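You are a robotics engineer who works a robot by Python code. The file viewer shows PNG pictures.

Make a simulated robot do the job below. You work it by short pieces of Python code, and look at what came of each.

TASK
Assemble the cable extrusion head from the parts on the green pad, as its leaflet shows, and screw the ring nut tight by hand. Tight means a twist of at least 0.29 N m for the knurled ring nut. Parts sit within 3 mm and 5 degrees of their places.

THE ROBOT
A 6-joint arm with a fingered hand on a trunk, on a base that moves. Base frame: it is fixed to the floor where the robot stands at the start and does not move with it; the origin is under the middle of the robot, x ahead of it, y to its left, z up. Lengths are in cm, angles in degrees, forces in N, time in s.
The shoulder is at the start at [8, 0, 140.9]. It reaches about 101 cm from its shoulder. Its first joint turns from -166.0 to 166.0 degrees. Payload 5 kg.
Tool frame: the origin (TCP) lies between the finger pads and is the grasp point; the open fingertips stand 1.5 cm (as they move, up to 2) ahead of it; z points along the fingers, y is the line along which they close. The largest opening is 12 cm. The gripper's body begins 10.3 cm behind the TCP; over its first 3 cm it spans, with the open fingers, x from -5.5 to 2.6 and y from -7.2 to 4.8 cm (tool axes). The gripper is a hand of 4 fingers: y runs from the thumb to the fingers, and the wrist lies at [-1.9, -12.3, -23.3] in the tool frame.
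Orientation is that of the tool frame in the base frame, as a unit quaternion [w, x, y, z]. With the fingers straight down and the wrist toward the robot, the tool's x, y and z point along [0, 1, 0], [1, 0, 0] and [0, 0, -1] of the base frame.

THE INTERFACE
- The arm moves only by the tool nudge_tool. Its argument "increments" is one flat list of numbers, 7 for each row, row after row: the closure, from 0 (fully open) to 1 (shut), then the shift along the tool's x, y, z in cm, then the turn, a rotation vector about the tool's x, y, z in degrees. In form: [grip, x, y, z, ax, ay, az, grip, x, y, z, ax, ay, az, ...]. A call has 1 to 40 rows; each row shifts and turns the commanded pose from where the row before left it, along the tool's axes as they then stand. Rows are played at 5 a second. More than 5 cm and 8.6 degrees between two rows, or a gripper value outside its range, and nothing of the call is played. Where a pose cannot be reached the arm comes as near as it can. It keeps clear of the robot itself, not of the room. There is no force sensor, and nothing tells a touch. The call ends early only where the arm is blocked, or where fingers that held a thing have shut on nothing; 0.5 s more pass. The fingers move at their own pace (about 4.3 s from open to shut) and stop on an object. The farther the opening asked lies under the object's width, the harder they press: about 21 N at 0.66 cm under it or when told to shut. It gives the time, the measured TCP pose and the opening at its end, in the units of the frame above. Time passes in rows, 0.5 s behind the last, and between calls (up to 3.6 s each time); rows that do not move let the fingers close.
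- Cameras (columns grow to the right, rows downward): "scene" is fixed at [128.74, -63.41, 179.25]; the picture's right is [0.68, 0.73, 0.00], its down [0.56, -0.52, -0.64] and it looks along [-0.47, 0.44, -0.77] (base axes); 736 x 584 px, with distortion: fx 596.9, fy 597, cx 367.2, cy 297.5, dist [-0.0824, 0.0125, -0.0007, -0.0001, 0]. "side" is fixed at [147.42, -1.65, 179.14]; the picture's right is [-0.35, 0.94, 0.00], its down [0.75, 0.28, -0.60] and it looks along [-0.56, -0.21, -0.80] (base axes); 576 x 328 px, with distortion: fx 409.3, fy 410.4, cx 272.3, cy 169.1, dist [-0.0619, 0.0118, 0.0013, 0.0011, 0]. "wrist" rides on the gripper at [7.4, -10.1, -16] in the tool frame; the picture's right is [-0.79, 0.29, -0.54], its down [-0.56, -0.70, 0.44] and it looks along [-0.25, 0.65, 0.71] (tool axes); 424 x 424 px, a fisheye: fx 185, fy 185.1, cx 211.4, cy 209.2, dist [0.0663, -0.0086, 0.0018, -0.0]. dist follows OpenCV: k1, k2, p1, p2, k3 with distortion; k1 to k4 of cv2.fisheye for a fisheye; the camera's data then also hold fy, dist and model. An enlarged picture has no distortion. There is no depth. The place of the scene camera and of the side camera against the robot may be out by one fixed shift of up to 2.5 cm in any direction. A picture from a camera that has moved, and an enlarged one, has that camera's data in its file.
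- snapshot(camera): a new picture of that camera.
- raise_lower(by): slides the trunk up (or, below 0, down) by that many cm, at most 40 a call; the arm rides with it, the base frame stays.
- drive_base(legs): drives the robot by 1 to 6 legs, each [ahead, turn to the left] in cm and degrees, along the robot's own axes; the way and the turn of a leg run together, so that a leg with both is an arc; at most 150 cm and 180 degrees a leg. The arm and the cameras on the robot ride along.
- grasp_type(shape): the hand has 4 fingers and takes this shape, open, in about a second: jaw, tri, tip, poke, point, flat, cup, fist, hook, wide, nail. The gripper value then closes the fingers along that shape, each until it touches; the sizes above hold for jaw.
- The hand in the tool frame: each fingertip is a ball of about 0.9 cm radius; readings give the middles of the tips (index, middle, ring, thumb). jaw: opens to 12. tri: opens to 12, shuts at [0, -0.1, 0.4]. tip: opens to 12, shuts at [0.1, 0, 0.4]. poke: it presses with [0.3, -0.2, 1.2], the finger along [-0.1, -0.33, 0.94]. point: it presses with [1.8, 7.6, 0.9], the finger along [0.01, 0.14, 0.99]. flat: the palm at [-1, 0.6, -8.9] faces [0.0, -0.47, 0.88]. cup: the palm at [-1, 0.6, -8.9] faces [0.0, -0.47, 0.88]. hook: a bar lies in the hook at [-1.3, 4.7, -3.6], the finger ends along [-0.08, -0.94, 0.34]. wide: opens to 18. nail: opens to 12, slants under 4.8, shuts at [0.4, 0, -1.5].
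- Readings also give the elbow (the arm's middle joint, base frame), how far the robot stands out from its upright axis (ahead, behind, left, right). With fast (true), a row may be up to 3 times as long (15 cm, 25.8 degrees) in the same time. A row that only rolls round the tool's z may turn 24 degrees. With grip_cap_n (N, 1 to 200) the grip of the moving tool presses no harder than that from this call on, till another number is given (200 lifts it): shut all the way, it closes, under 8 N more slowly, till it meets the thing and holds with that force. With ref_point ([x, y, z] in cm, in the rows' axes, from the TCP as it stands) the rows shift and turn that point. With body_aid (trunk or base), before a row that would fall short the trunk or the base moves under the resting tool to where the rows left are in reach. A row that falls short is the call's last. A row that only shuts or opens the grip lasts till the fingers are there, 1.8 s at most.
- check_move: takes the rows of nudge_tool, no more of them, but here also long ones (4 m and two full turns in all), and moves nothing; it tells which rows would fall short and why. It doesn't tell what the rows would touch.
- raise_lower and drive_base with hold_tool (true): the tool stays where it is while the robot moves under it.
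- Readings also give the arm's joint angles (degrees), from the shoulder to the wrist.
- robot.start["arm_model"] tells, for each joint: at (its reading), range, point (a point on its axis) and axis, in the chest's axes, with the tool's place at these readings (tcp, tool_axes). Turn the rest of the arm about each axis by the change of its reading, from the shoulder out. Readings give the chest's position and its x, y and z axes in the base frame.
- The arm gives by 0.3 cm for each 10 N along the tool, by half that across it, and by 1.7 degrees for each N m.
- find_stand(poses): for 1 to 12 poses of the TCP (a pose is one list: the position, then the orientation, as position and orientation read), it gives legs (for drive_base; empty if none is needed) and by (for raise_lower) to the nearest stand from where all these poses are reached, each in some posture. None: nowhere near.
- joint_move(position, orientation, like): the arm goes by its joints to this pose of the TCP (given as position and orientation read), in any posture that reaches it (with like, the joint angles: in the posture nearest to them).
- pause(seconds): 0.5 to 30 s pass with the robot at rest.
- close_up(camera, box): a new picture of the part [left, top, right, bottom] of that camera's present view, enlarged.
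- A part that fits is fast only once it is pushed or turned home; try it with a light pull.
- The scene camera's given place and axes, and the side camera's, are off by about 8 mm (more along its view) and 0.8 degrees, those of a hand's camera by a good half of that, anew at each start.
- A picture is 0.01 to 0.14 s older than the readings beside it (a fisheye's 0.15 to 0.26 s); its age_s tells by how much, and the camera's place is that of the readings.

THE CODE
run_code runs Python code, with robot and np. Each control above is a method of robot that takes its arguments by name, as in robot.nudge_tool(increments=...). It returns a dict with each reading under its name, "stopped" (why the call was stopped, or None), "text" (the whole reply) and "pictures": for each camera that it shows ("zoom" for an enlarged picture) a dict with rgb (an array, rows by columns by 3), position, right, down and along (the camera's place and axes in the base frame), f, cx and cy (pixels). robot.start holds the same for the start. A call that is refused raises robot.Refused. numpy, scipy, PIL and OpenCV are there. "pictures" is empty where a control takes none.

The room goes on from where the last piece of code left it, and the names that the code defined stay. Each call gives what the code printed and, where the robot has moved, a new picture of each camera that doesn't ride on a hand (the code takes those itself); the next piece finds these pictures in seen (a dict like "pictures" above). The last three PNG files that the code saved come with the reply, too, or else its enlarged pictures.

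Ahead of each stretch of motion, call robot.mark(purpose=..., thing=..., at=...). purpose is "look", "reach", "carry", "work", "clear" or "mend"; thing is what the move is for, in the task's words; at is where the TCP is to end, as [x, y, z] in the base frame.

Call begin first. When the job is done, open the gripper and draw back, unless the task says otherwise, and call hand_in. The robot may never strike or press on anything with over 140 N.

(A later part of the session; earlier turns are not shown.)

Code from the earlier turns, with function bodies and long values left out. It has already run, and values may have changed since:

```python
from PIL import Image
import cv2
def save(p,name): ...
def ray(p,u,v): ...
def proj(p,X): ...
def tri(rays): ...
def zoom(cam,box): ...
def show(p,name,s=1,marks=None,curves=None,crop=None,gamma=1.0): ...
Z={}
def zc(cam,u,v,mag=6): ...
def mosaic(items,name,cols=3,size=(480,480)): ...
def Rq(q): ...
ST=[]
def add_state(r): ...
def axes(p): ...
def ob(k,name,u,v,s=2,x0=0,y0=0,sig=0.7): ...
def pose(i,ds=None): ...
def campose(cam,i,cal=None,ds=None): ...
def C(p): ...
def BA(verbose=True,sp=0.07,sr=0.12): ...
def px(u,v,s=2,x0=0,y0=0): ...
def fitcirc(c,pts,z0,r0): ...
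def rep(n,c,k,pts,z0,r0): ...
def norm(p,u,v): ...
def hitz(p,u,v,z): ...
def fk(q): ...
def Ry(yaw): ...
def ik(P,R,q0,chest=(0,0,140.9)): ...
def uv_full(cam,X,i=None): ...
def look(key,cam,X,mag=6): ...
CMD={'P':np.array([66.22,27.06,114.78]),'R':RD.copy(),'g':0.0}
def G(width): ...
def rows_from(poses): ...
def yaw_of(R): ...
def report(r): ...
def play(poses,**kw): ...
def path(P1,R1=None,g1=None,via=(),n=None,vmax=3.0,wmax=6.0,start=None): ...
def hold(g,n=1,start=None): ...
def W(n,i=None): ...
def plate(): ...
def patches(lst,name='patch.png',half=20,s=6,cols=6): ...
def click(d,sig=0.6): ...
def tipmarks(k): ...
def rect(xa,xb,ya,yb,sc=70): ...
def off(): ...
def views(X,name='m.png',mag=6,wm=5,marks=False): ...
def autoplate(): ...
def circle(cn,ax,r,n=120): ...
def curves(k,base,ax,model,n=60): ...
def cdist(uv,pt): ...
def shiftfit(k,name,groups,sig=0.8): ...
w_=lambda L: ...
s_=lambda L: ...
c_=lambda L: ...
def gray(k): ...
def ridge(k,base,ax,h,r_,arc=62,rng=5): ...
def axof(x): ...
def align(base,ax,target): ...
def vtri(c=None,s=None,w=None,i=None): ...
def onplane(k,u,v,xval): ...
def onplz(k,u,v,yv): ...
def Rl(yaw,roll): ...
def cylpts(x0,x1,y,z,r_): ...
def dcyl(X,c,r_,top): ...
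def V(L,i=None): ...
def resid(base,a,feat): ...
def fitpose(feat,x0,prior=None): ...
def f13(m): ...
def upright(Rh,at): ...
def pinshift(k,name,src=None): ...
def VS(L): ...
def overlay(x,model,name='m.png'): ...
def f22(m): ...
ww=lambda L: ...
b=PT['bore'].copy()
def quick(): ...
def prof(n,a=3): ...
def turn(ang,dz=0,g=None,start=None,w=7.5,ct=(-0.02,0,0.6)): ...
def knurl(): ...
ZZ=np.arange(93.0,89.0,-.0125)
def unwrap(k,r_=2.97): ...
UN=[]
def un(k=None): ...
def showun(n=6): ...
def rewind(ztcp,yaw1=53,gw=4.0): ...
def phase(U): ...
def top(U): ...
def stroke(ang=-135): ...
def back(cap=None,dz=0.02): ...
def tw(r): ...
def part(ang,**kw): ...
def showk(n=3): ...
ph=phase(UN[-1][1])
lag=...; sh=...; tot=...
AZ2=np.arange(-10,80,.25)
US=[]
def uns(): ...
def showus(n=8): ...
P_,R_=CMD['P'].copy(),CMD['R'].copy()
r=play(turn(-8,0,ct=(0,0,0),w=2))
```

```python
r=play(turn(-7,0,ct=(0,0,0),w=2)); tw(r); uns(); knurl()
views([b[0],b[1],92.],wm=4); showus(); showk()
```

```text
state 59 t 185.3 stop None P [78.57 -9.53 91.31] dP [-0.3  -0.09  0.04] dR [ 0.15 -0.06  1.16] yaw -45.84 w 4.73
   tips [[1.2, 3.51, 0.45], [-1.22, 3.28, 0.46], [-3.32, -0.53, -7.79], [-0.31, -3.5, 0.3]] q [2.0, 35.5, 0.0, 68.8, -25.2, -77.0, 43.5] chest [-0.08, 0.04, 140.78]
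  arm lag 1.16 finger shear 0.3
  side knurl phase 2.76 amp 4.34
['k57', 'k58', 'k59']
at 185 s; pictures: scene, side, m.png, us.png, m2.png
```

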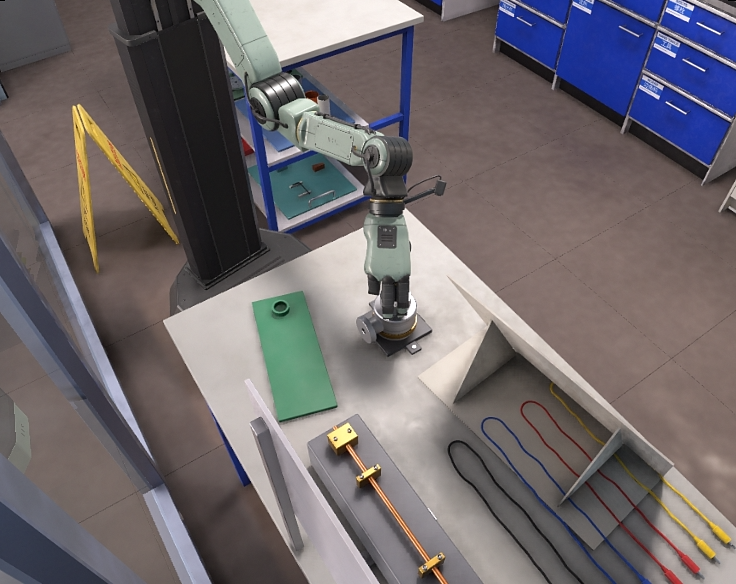

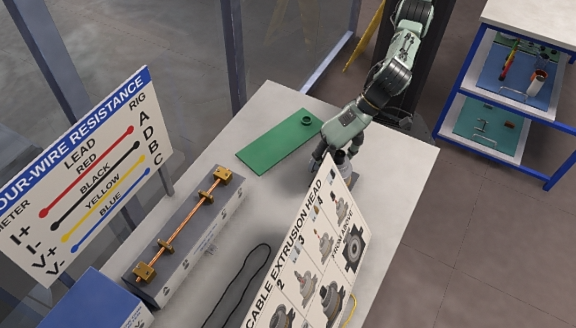

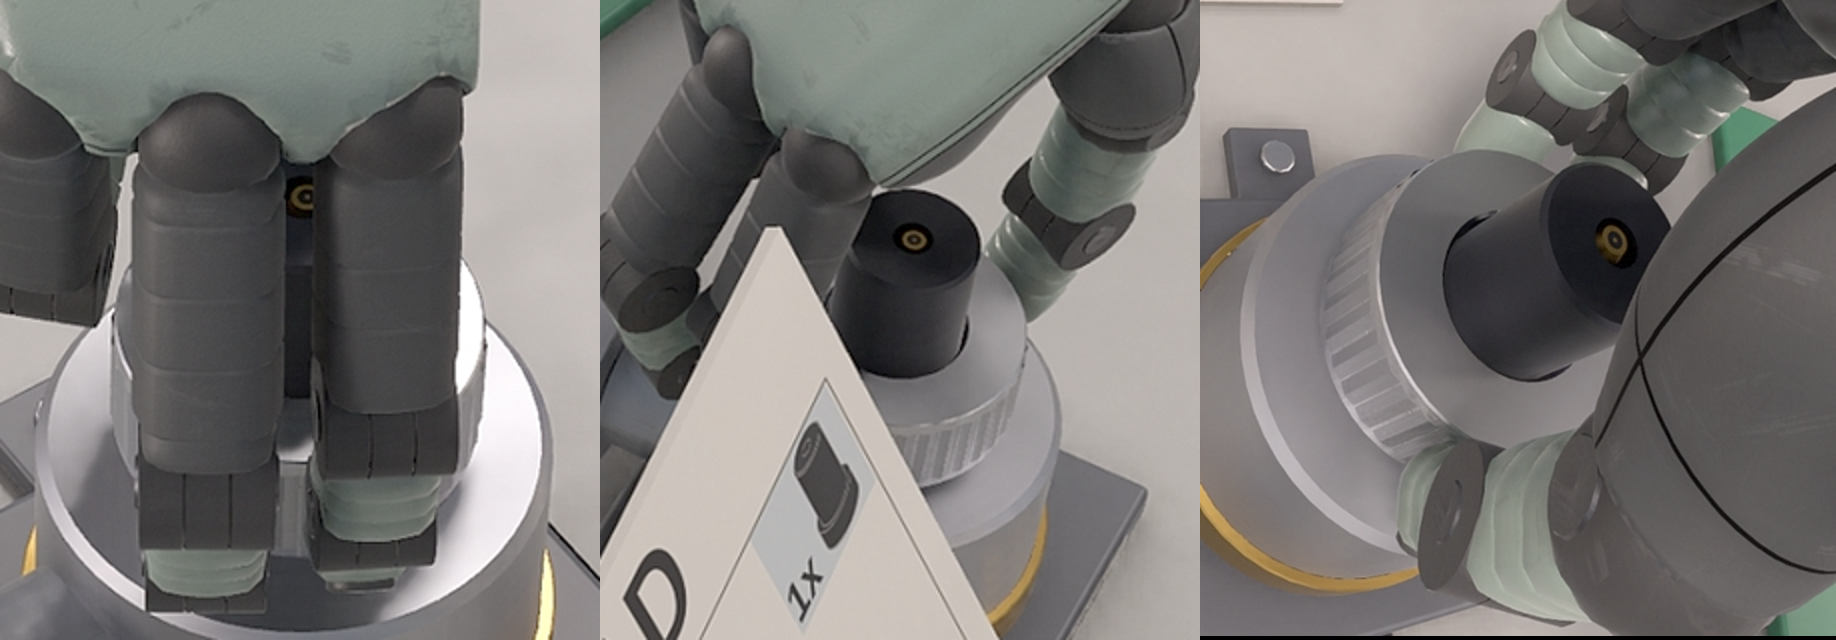

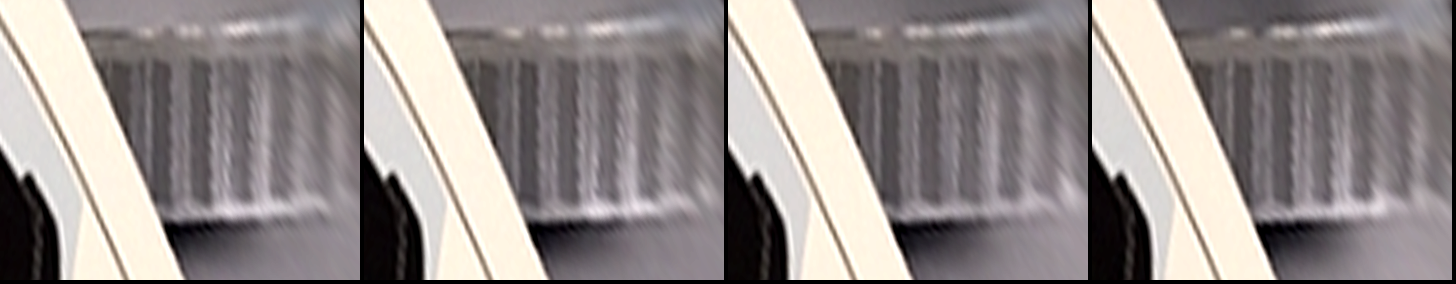

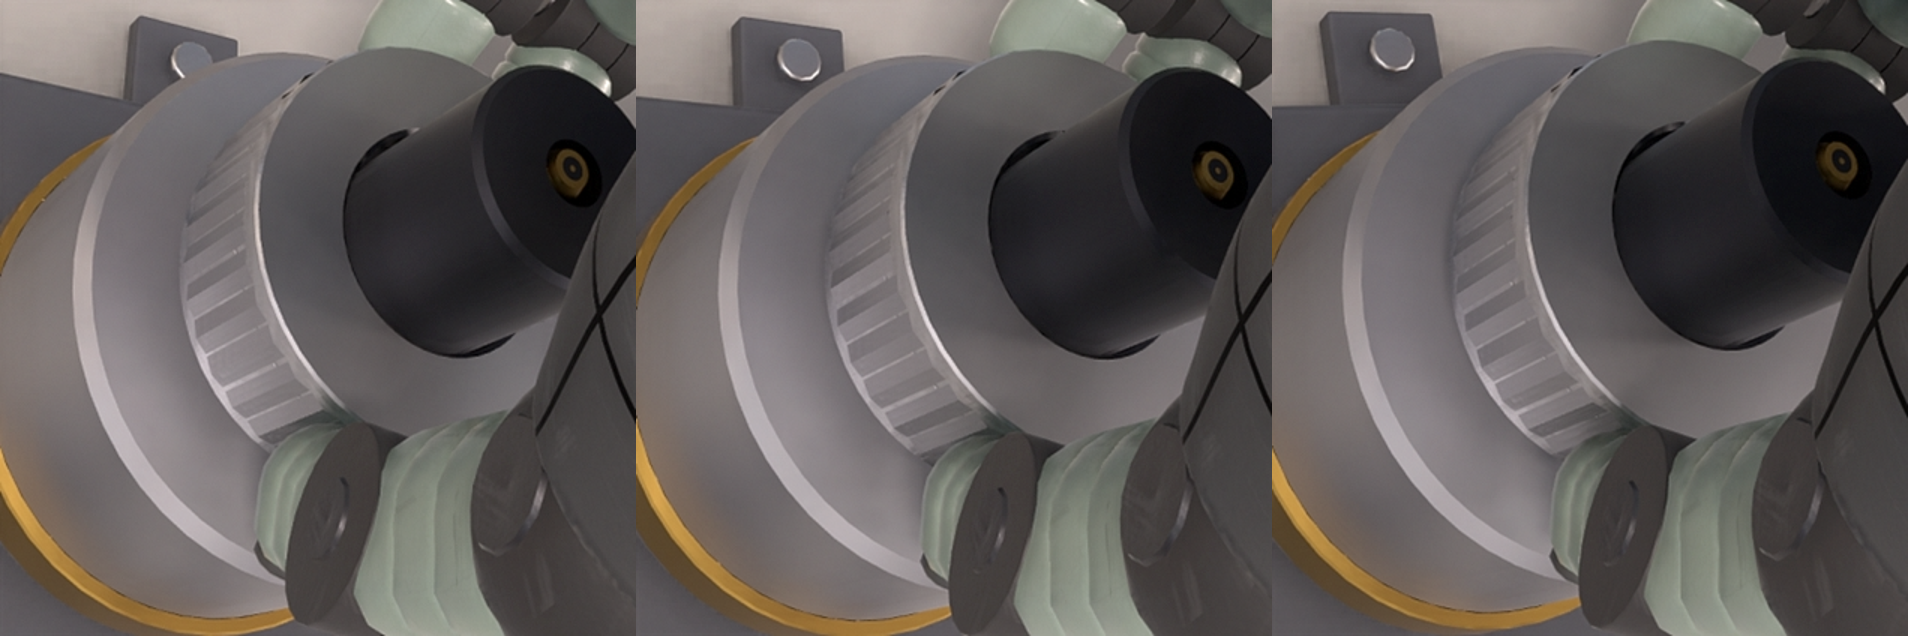

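```python
robot.mark(purpose='clear',thing='knurled ring nut',at=[68.0,-8.0,106.0])
P_,R_=CMD['P'].copy(),CMD['R'].copy()
p1=[(P_,R_,G(7.6))]
p2=path([68,-8,106],Ry(-35),0.0,via=[P_+[0,0,7],P_+[0,0,12]],start=p1[-1],vmax=2.2)
ck=robot.check_move(increments=rows_from(p1+p2))['text']; print(ck); assert 'every row is in reach' in ck
print(np.array([p[0] for p in p2])[:7])
r=play(p1+p2); uns(); un()
views([b[0],b[1],92.],wm=5); showus()
```

```text
every row is in reach
fingertips at the last pose, as now bent (base frame): [[71.4, -9.0, 105.5], [69.9, -10.9, 105.6], [65.6, -10.4, 113.9], [64.8, -6.2, 105.8]]
[[ 78.87  -9.44  91.53]
 [ 78.87  -9.44  92.27]
 [ 78.86  -9.44  93.42]
 [ 78.81  -9.43  94.9 ]
 [ 78.64  -9.41  96.62]
 [ 78.24  -9.35  98.49]
 [ 77.45  -9.25 100.36]]
state 60 t 190.0 stop None P [ 67.98  -8.01 105.94] dP [-0.02 -0.01 -0.06] dR [-0.1  -0.05 -0.23] yaw -35.23 w 11.36
   tips [[1.19, 6.83, 0.43], [-1.11, 6.87, 0.48], [-3.3, -0.85, -6.5], [0.0, -7.02, 0.21]] q [2.9, 28.7, 0.0, 108.6, -19.5, -103.9, 22.0] chest [0.07, -0.0, 140.88]
  side knurl phase 3.33 amp 4.94
  nut top edge 92.087
at 190 s; pictures: scene, side, m.png, us.png
```

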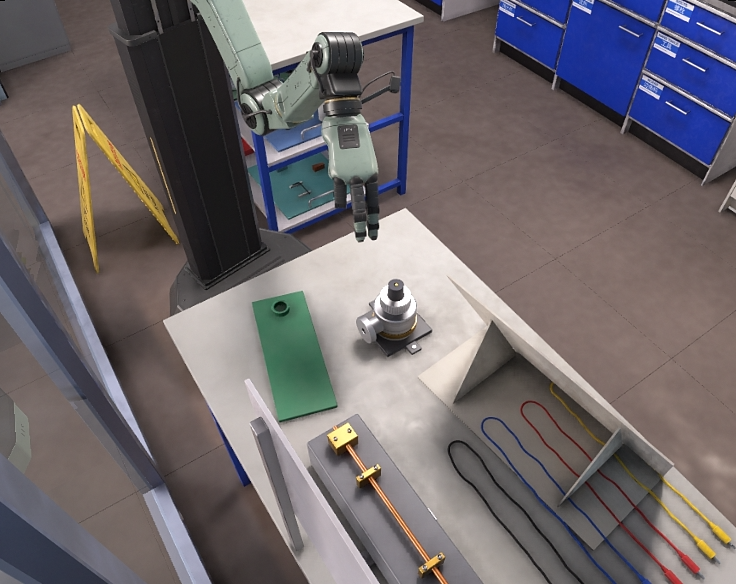

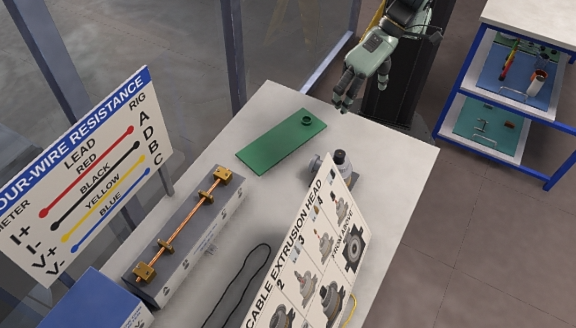

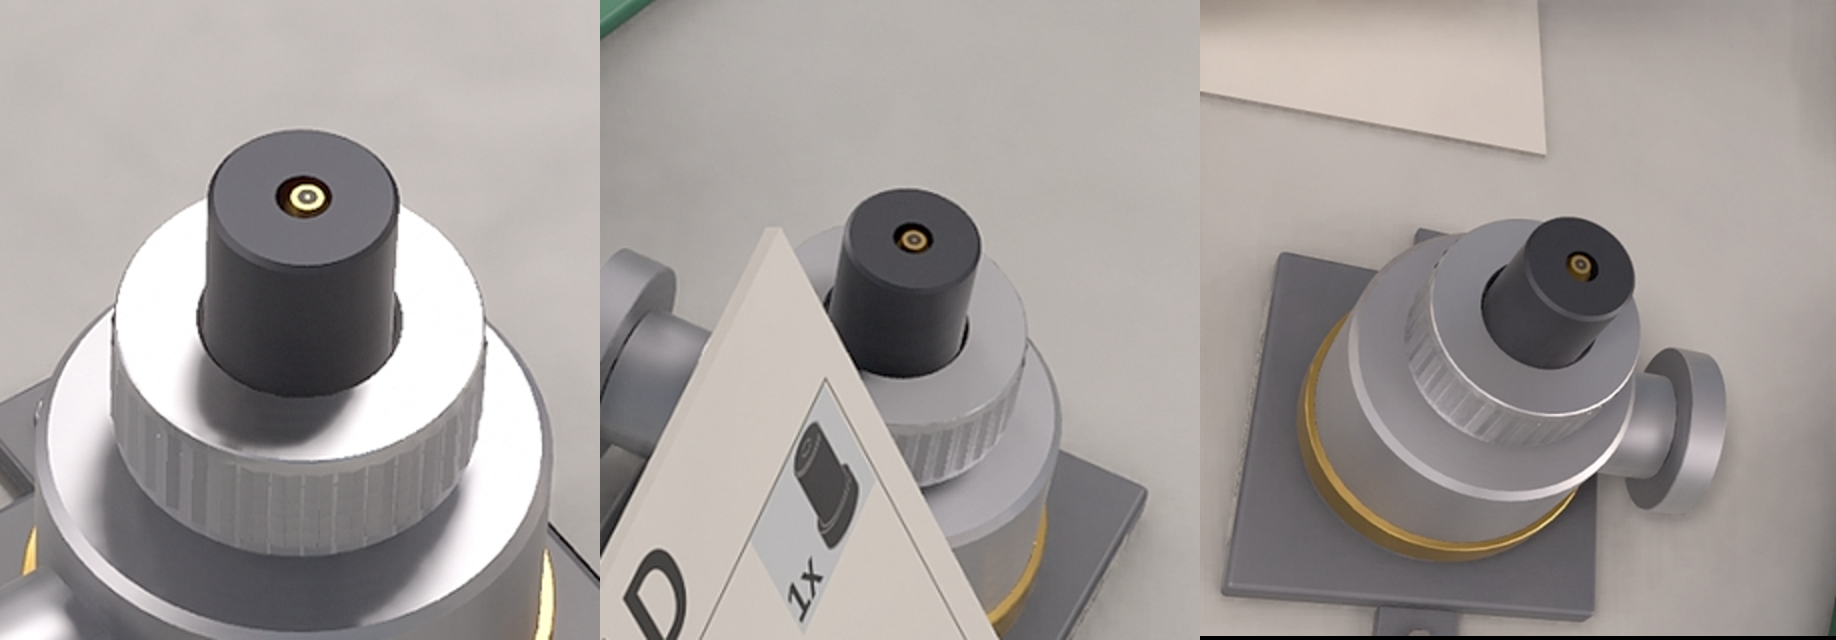

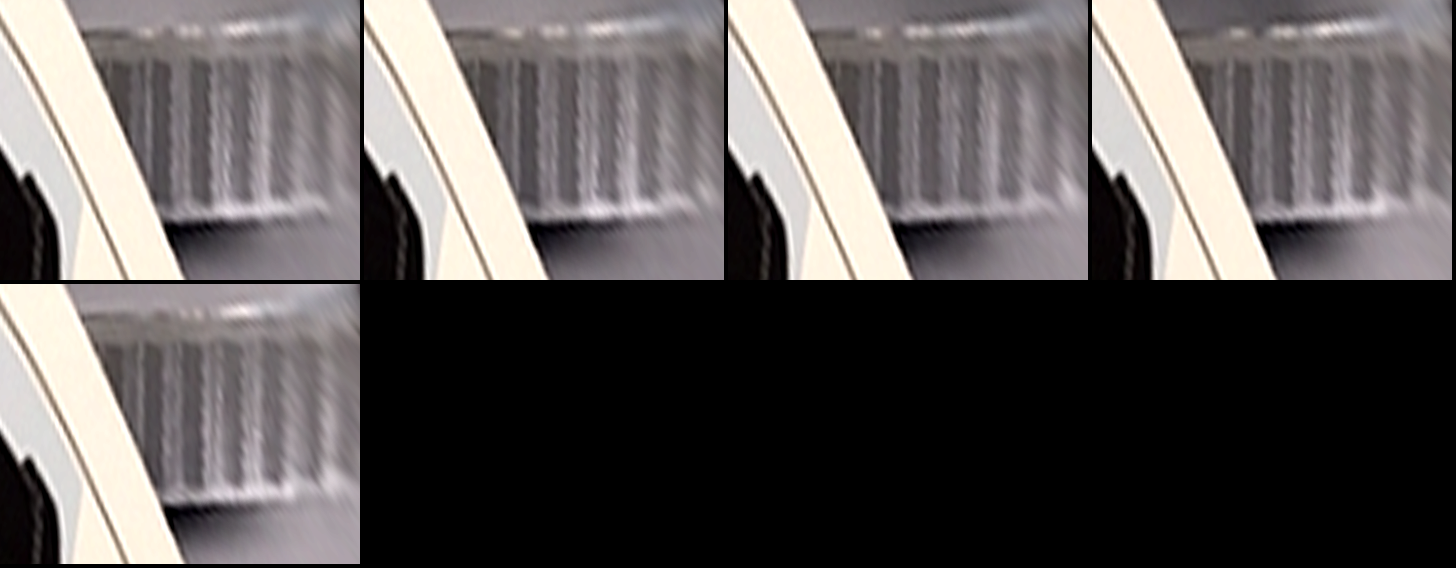

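Request:
hand_in()

```text
Handed in.
```

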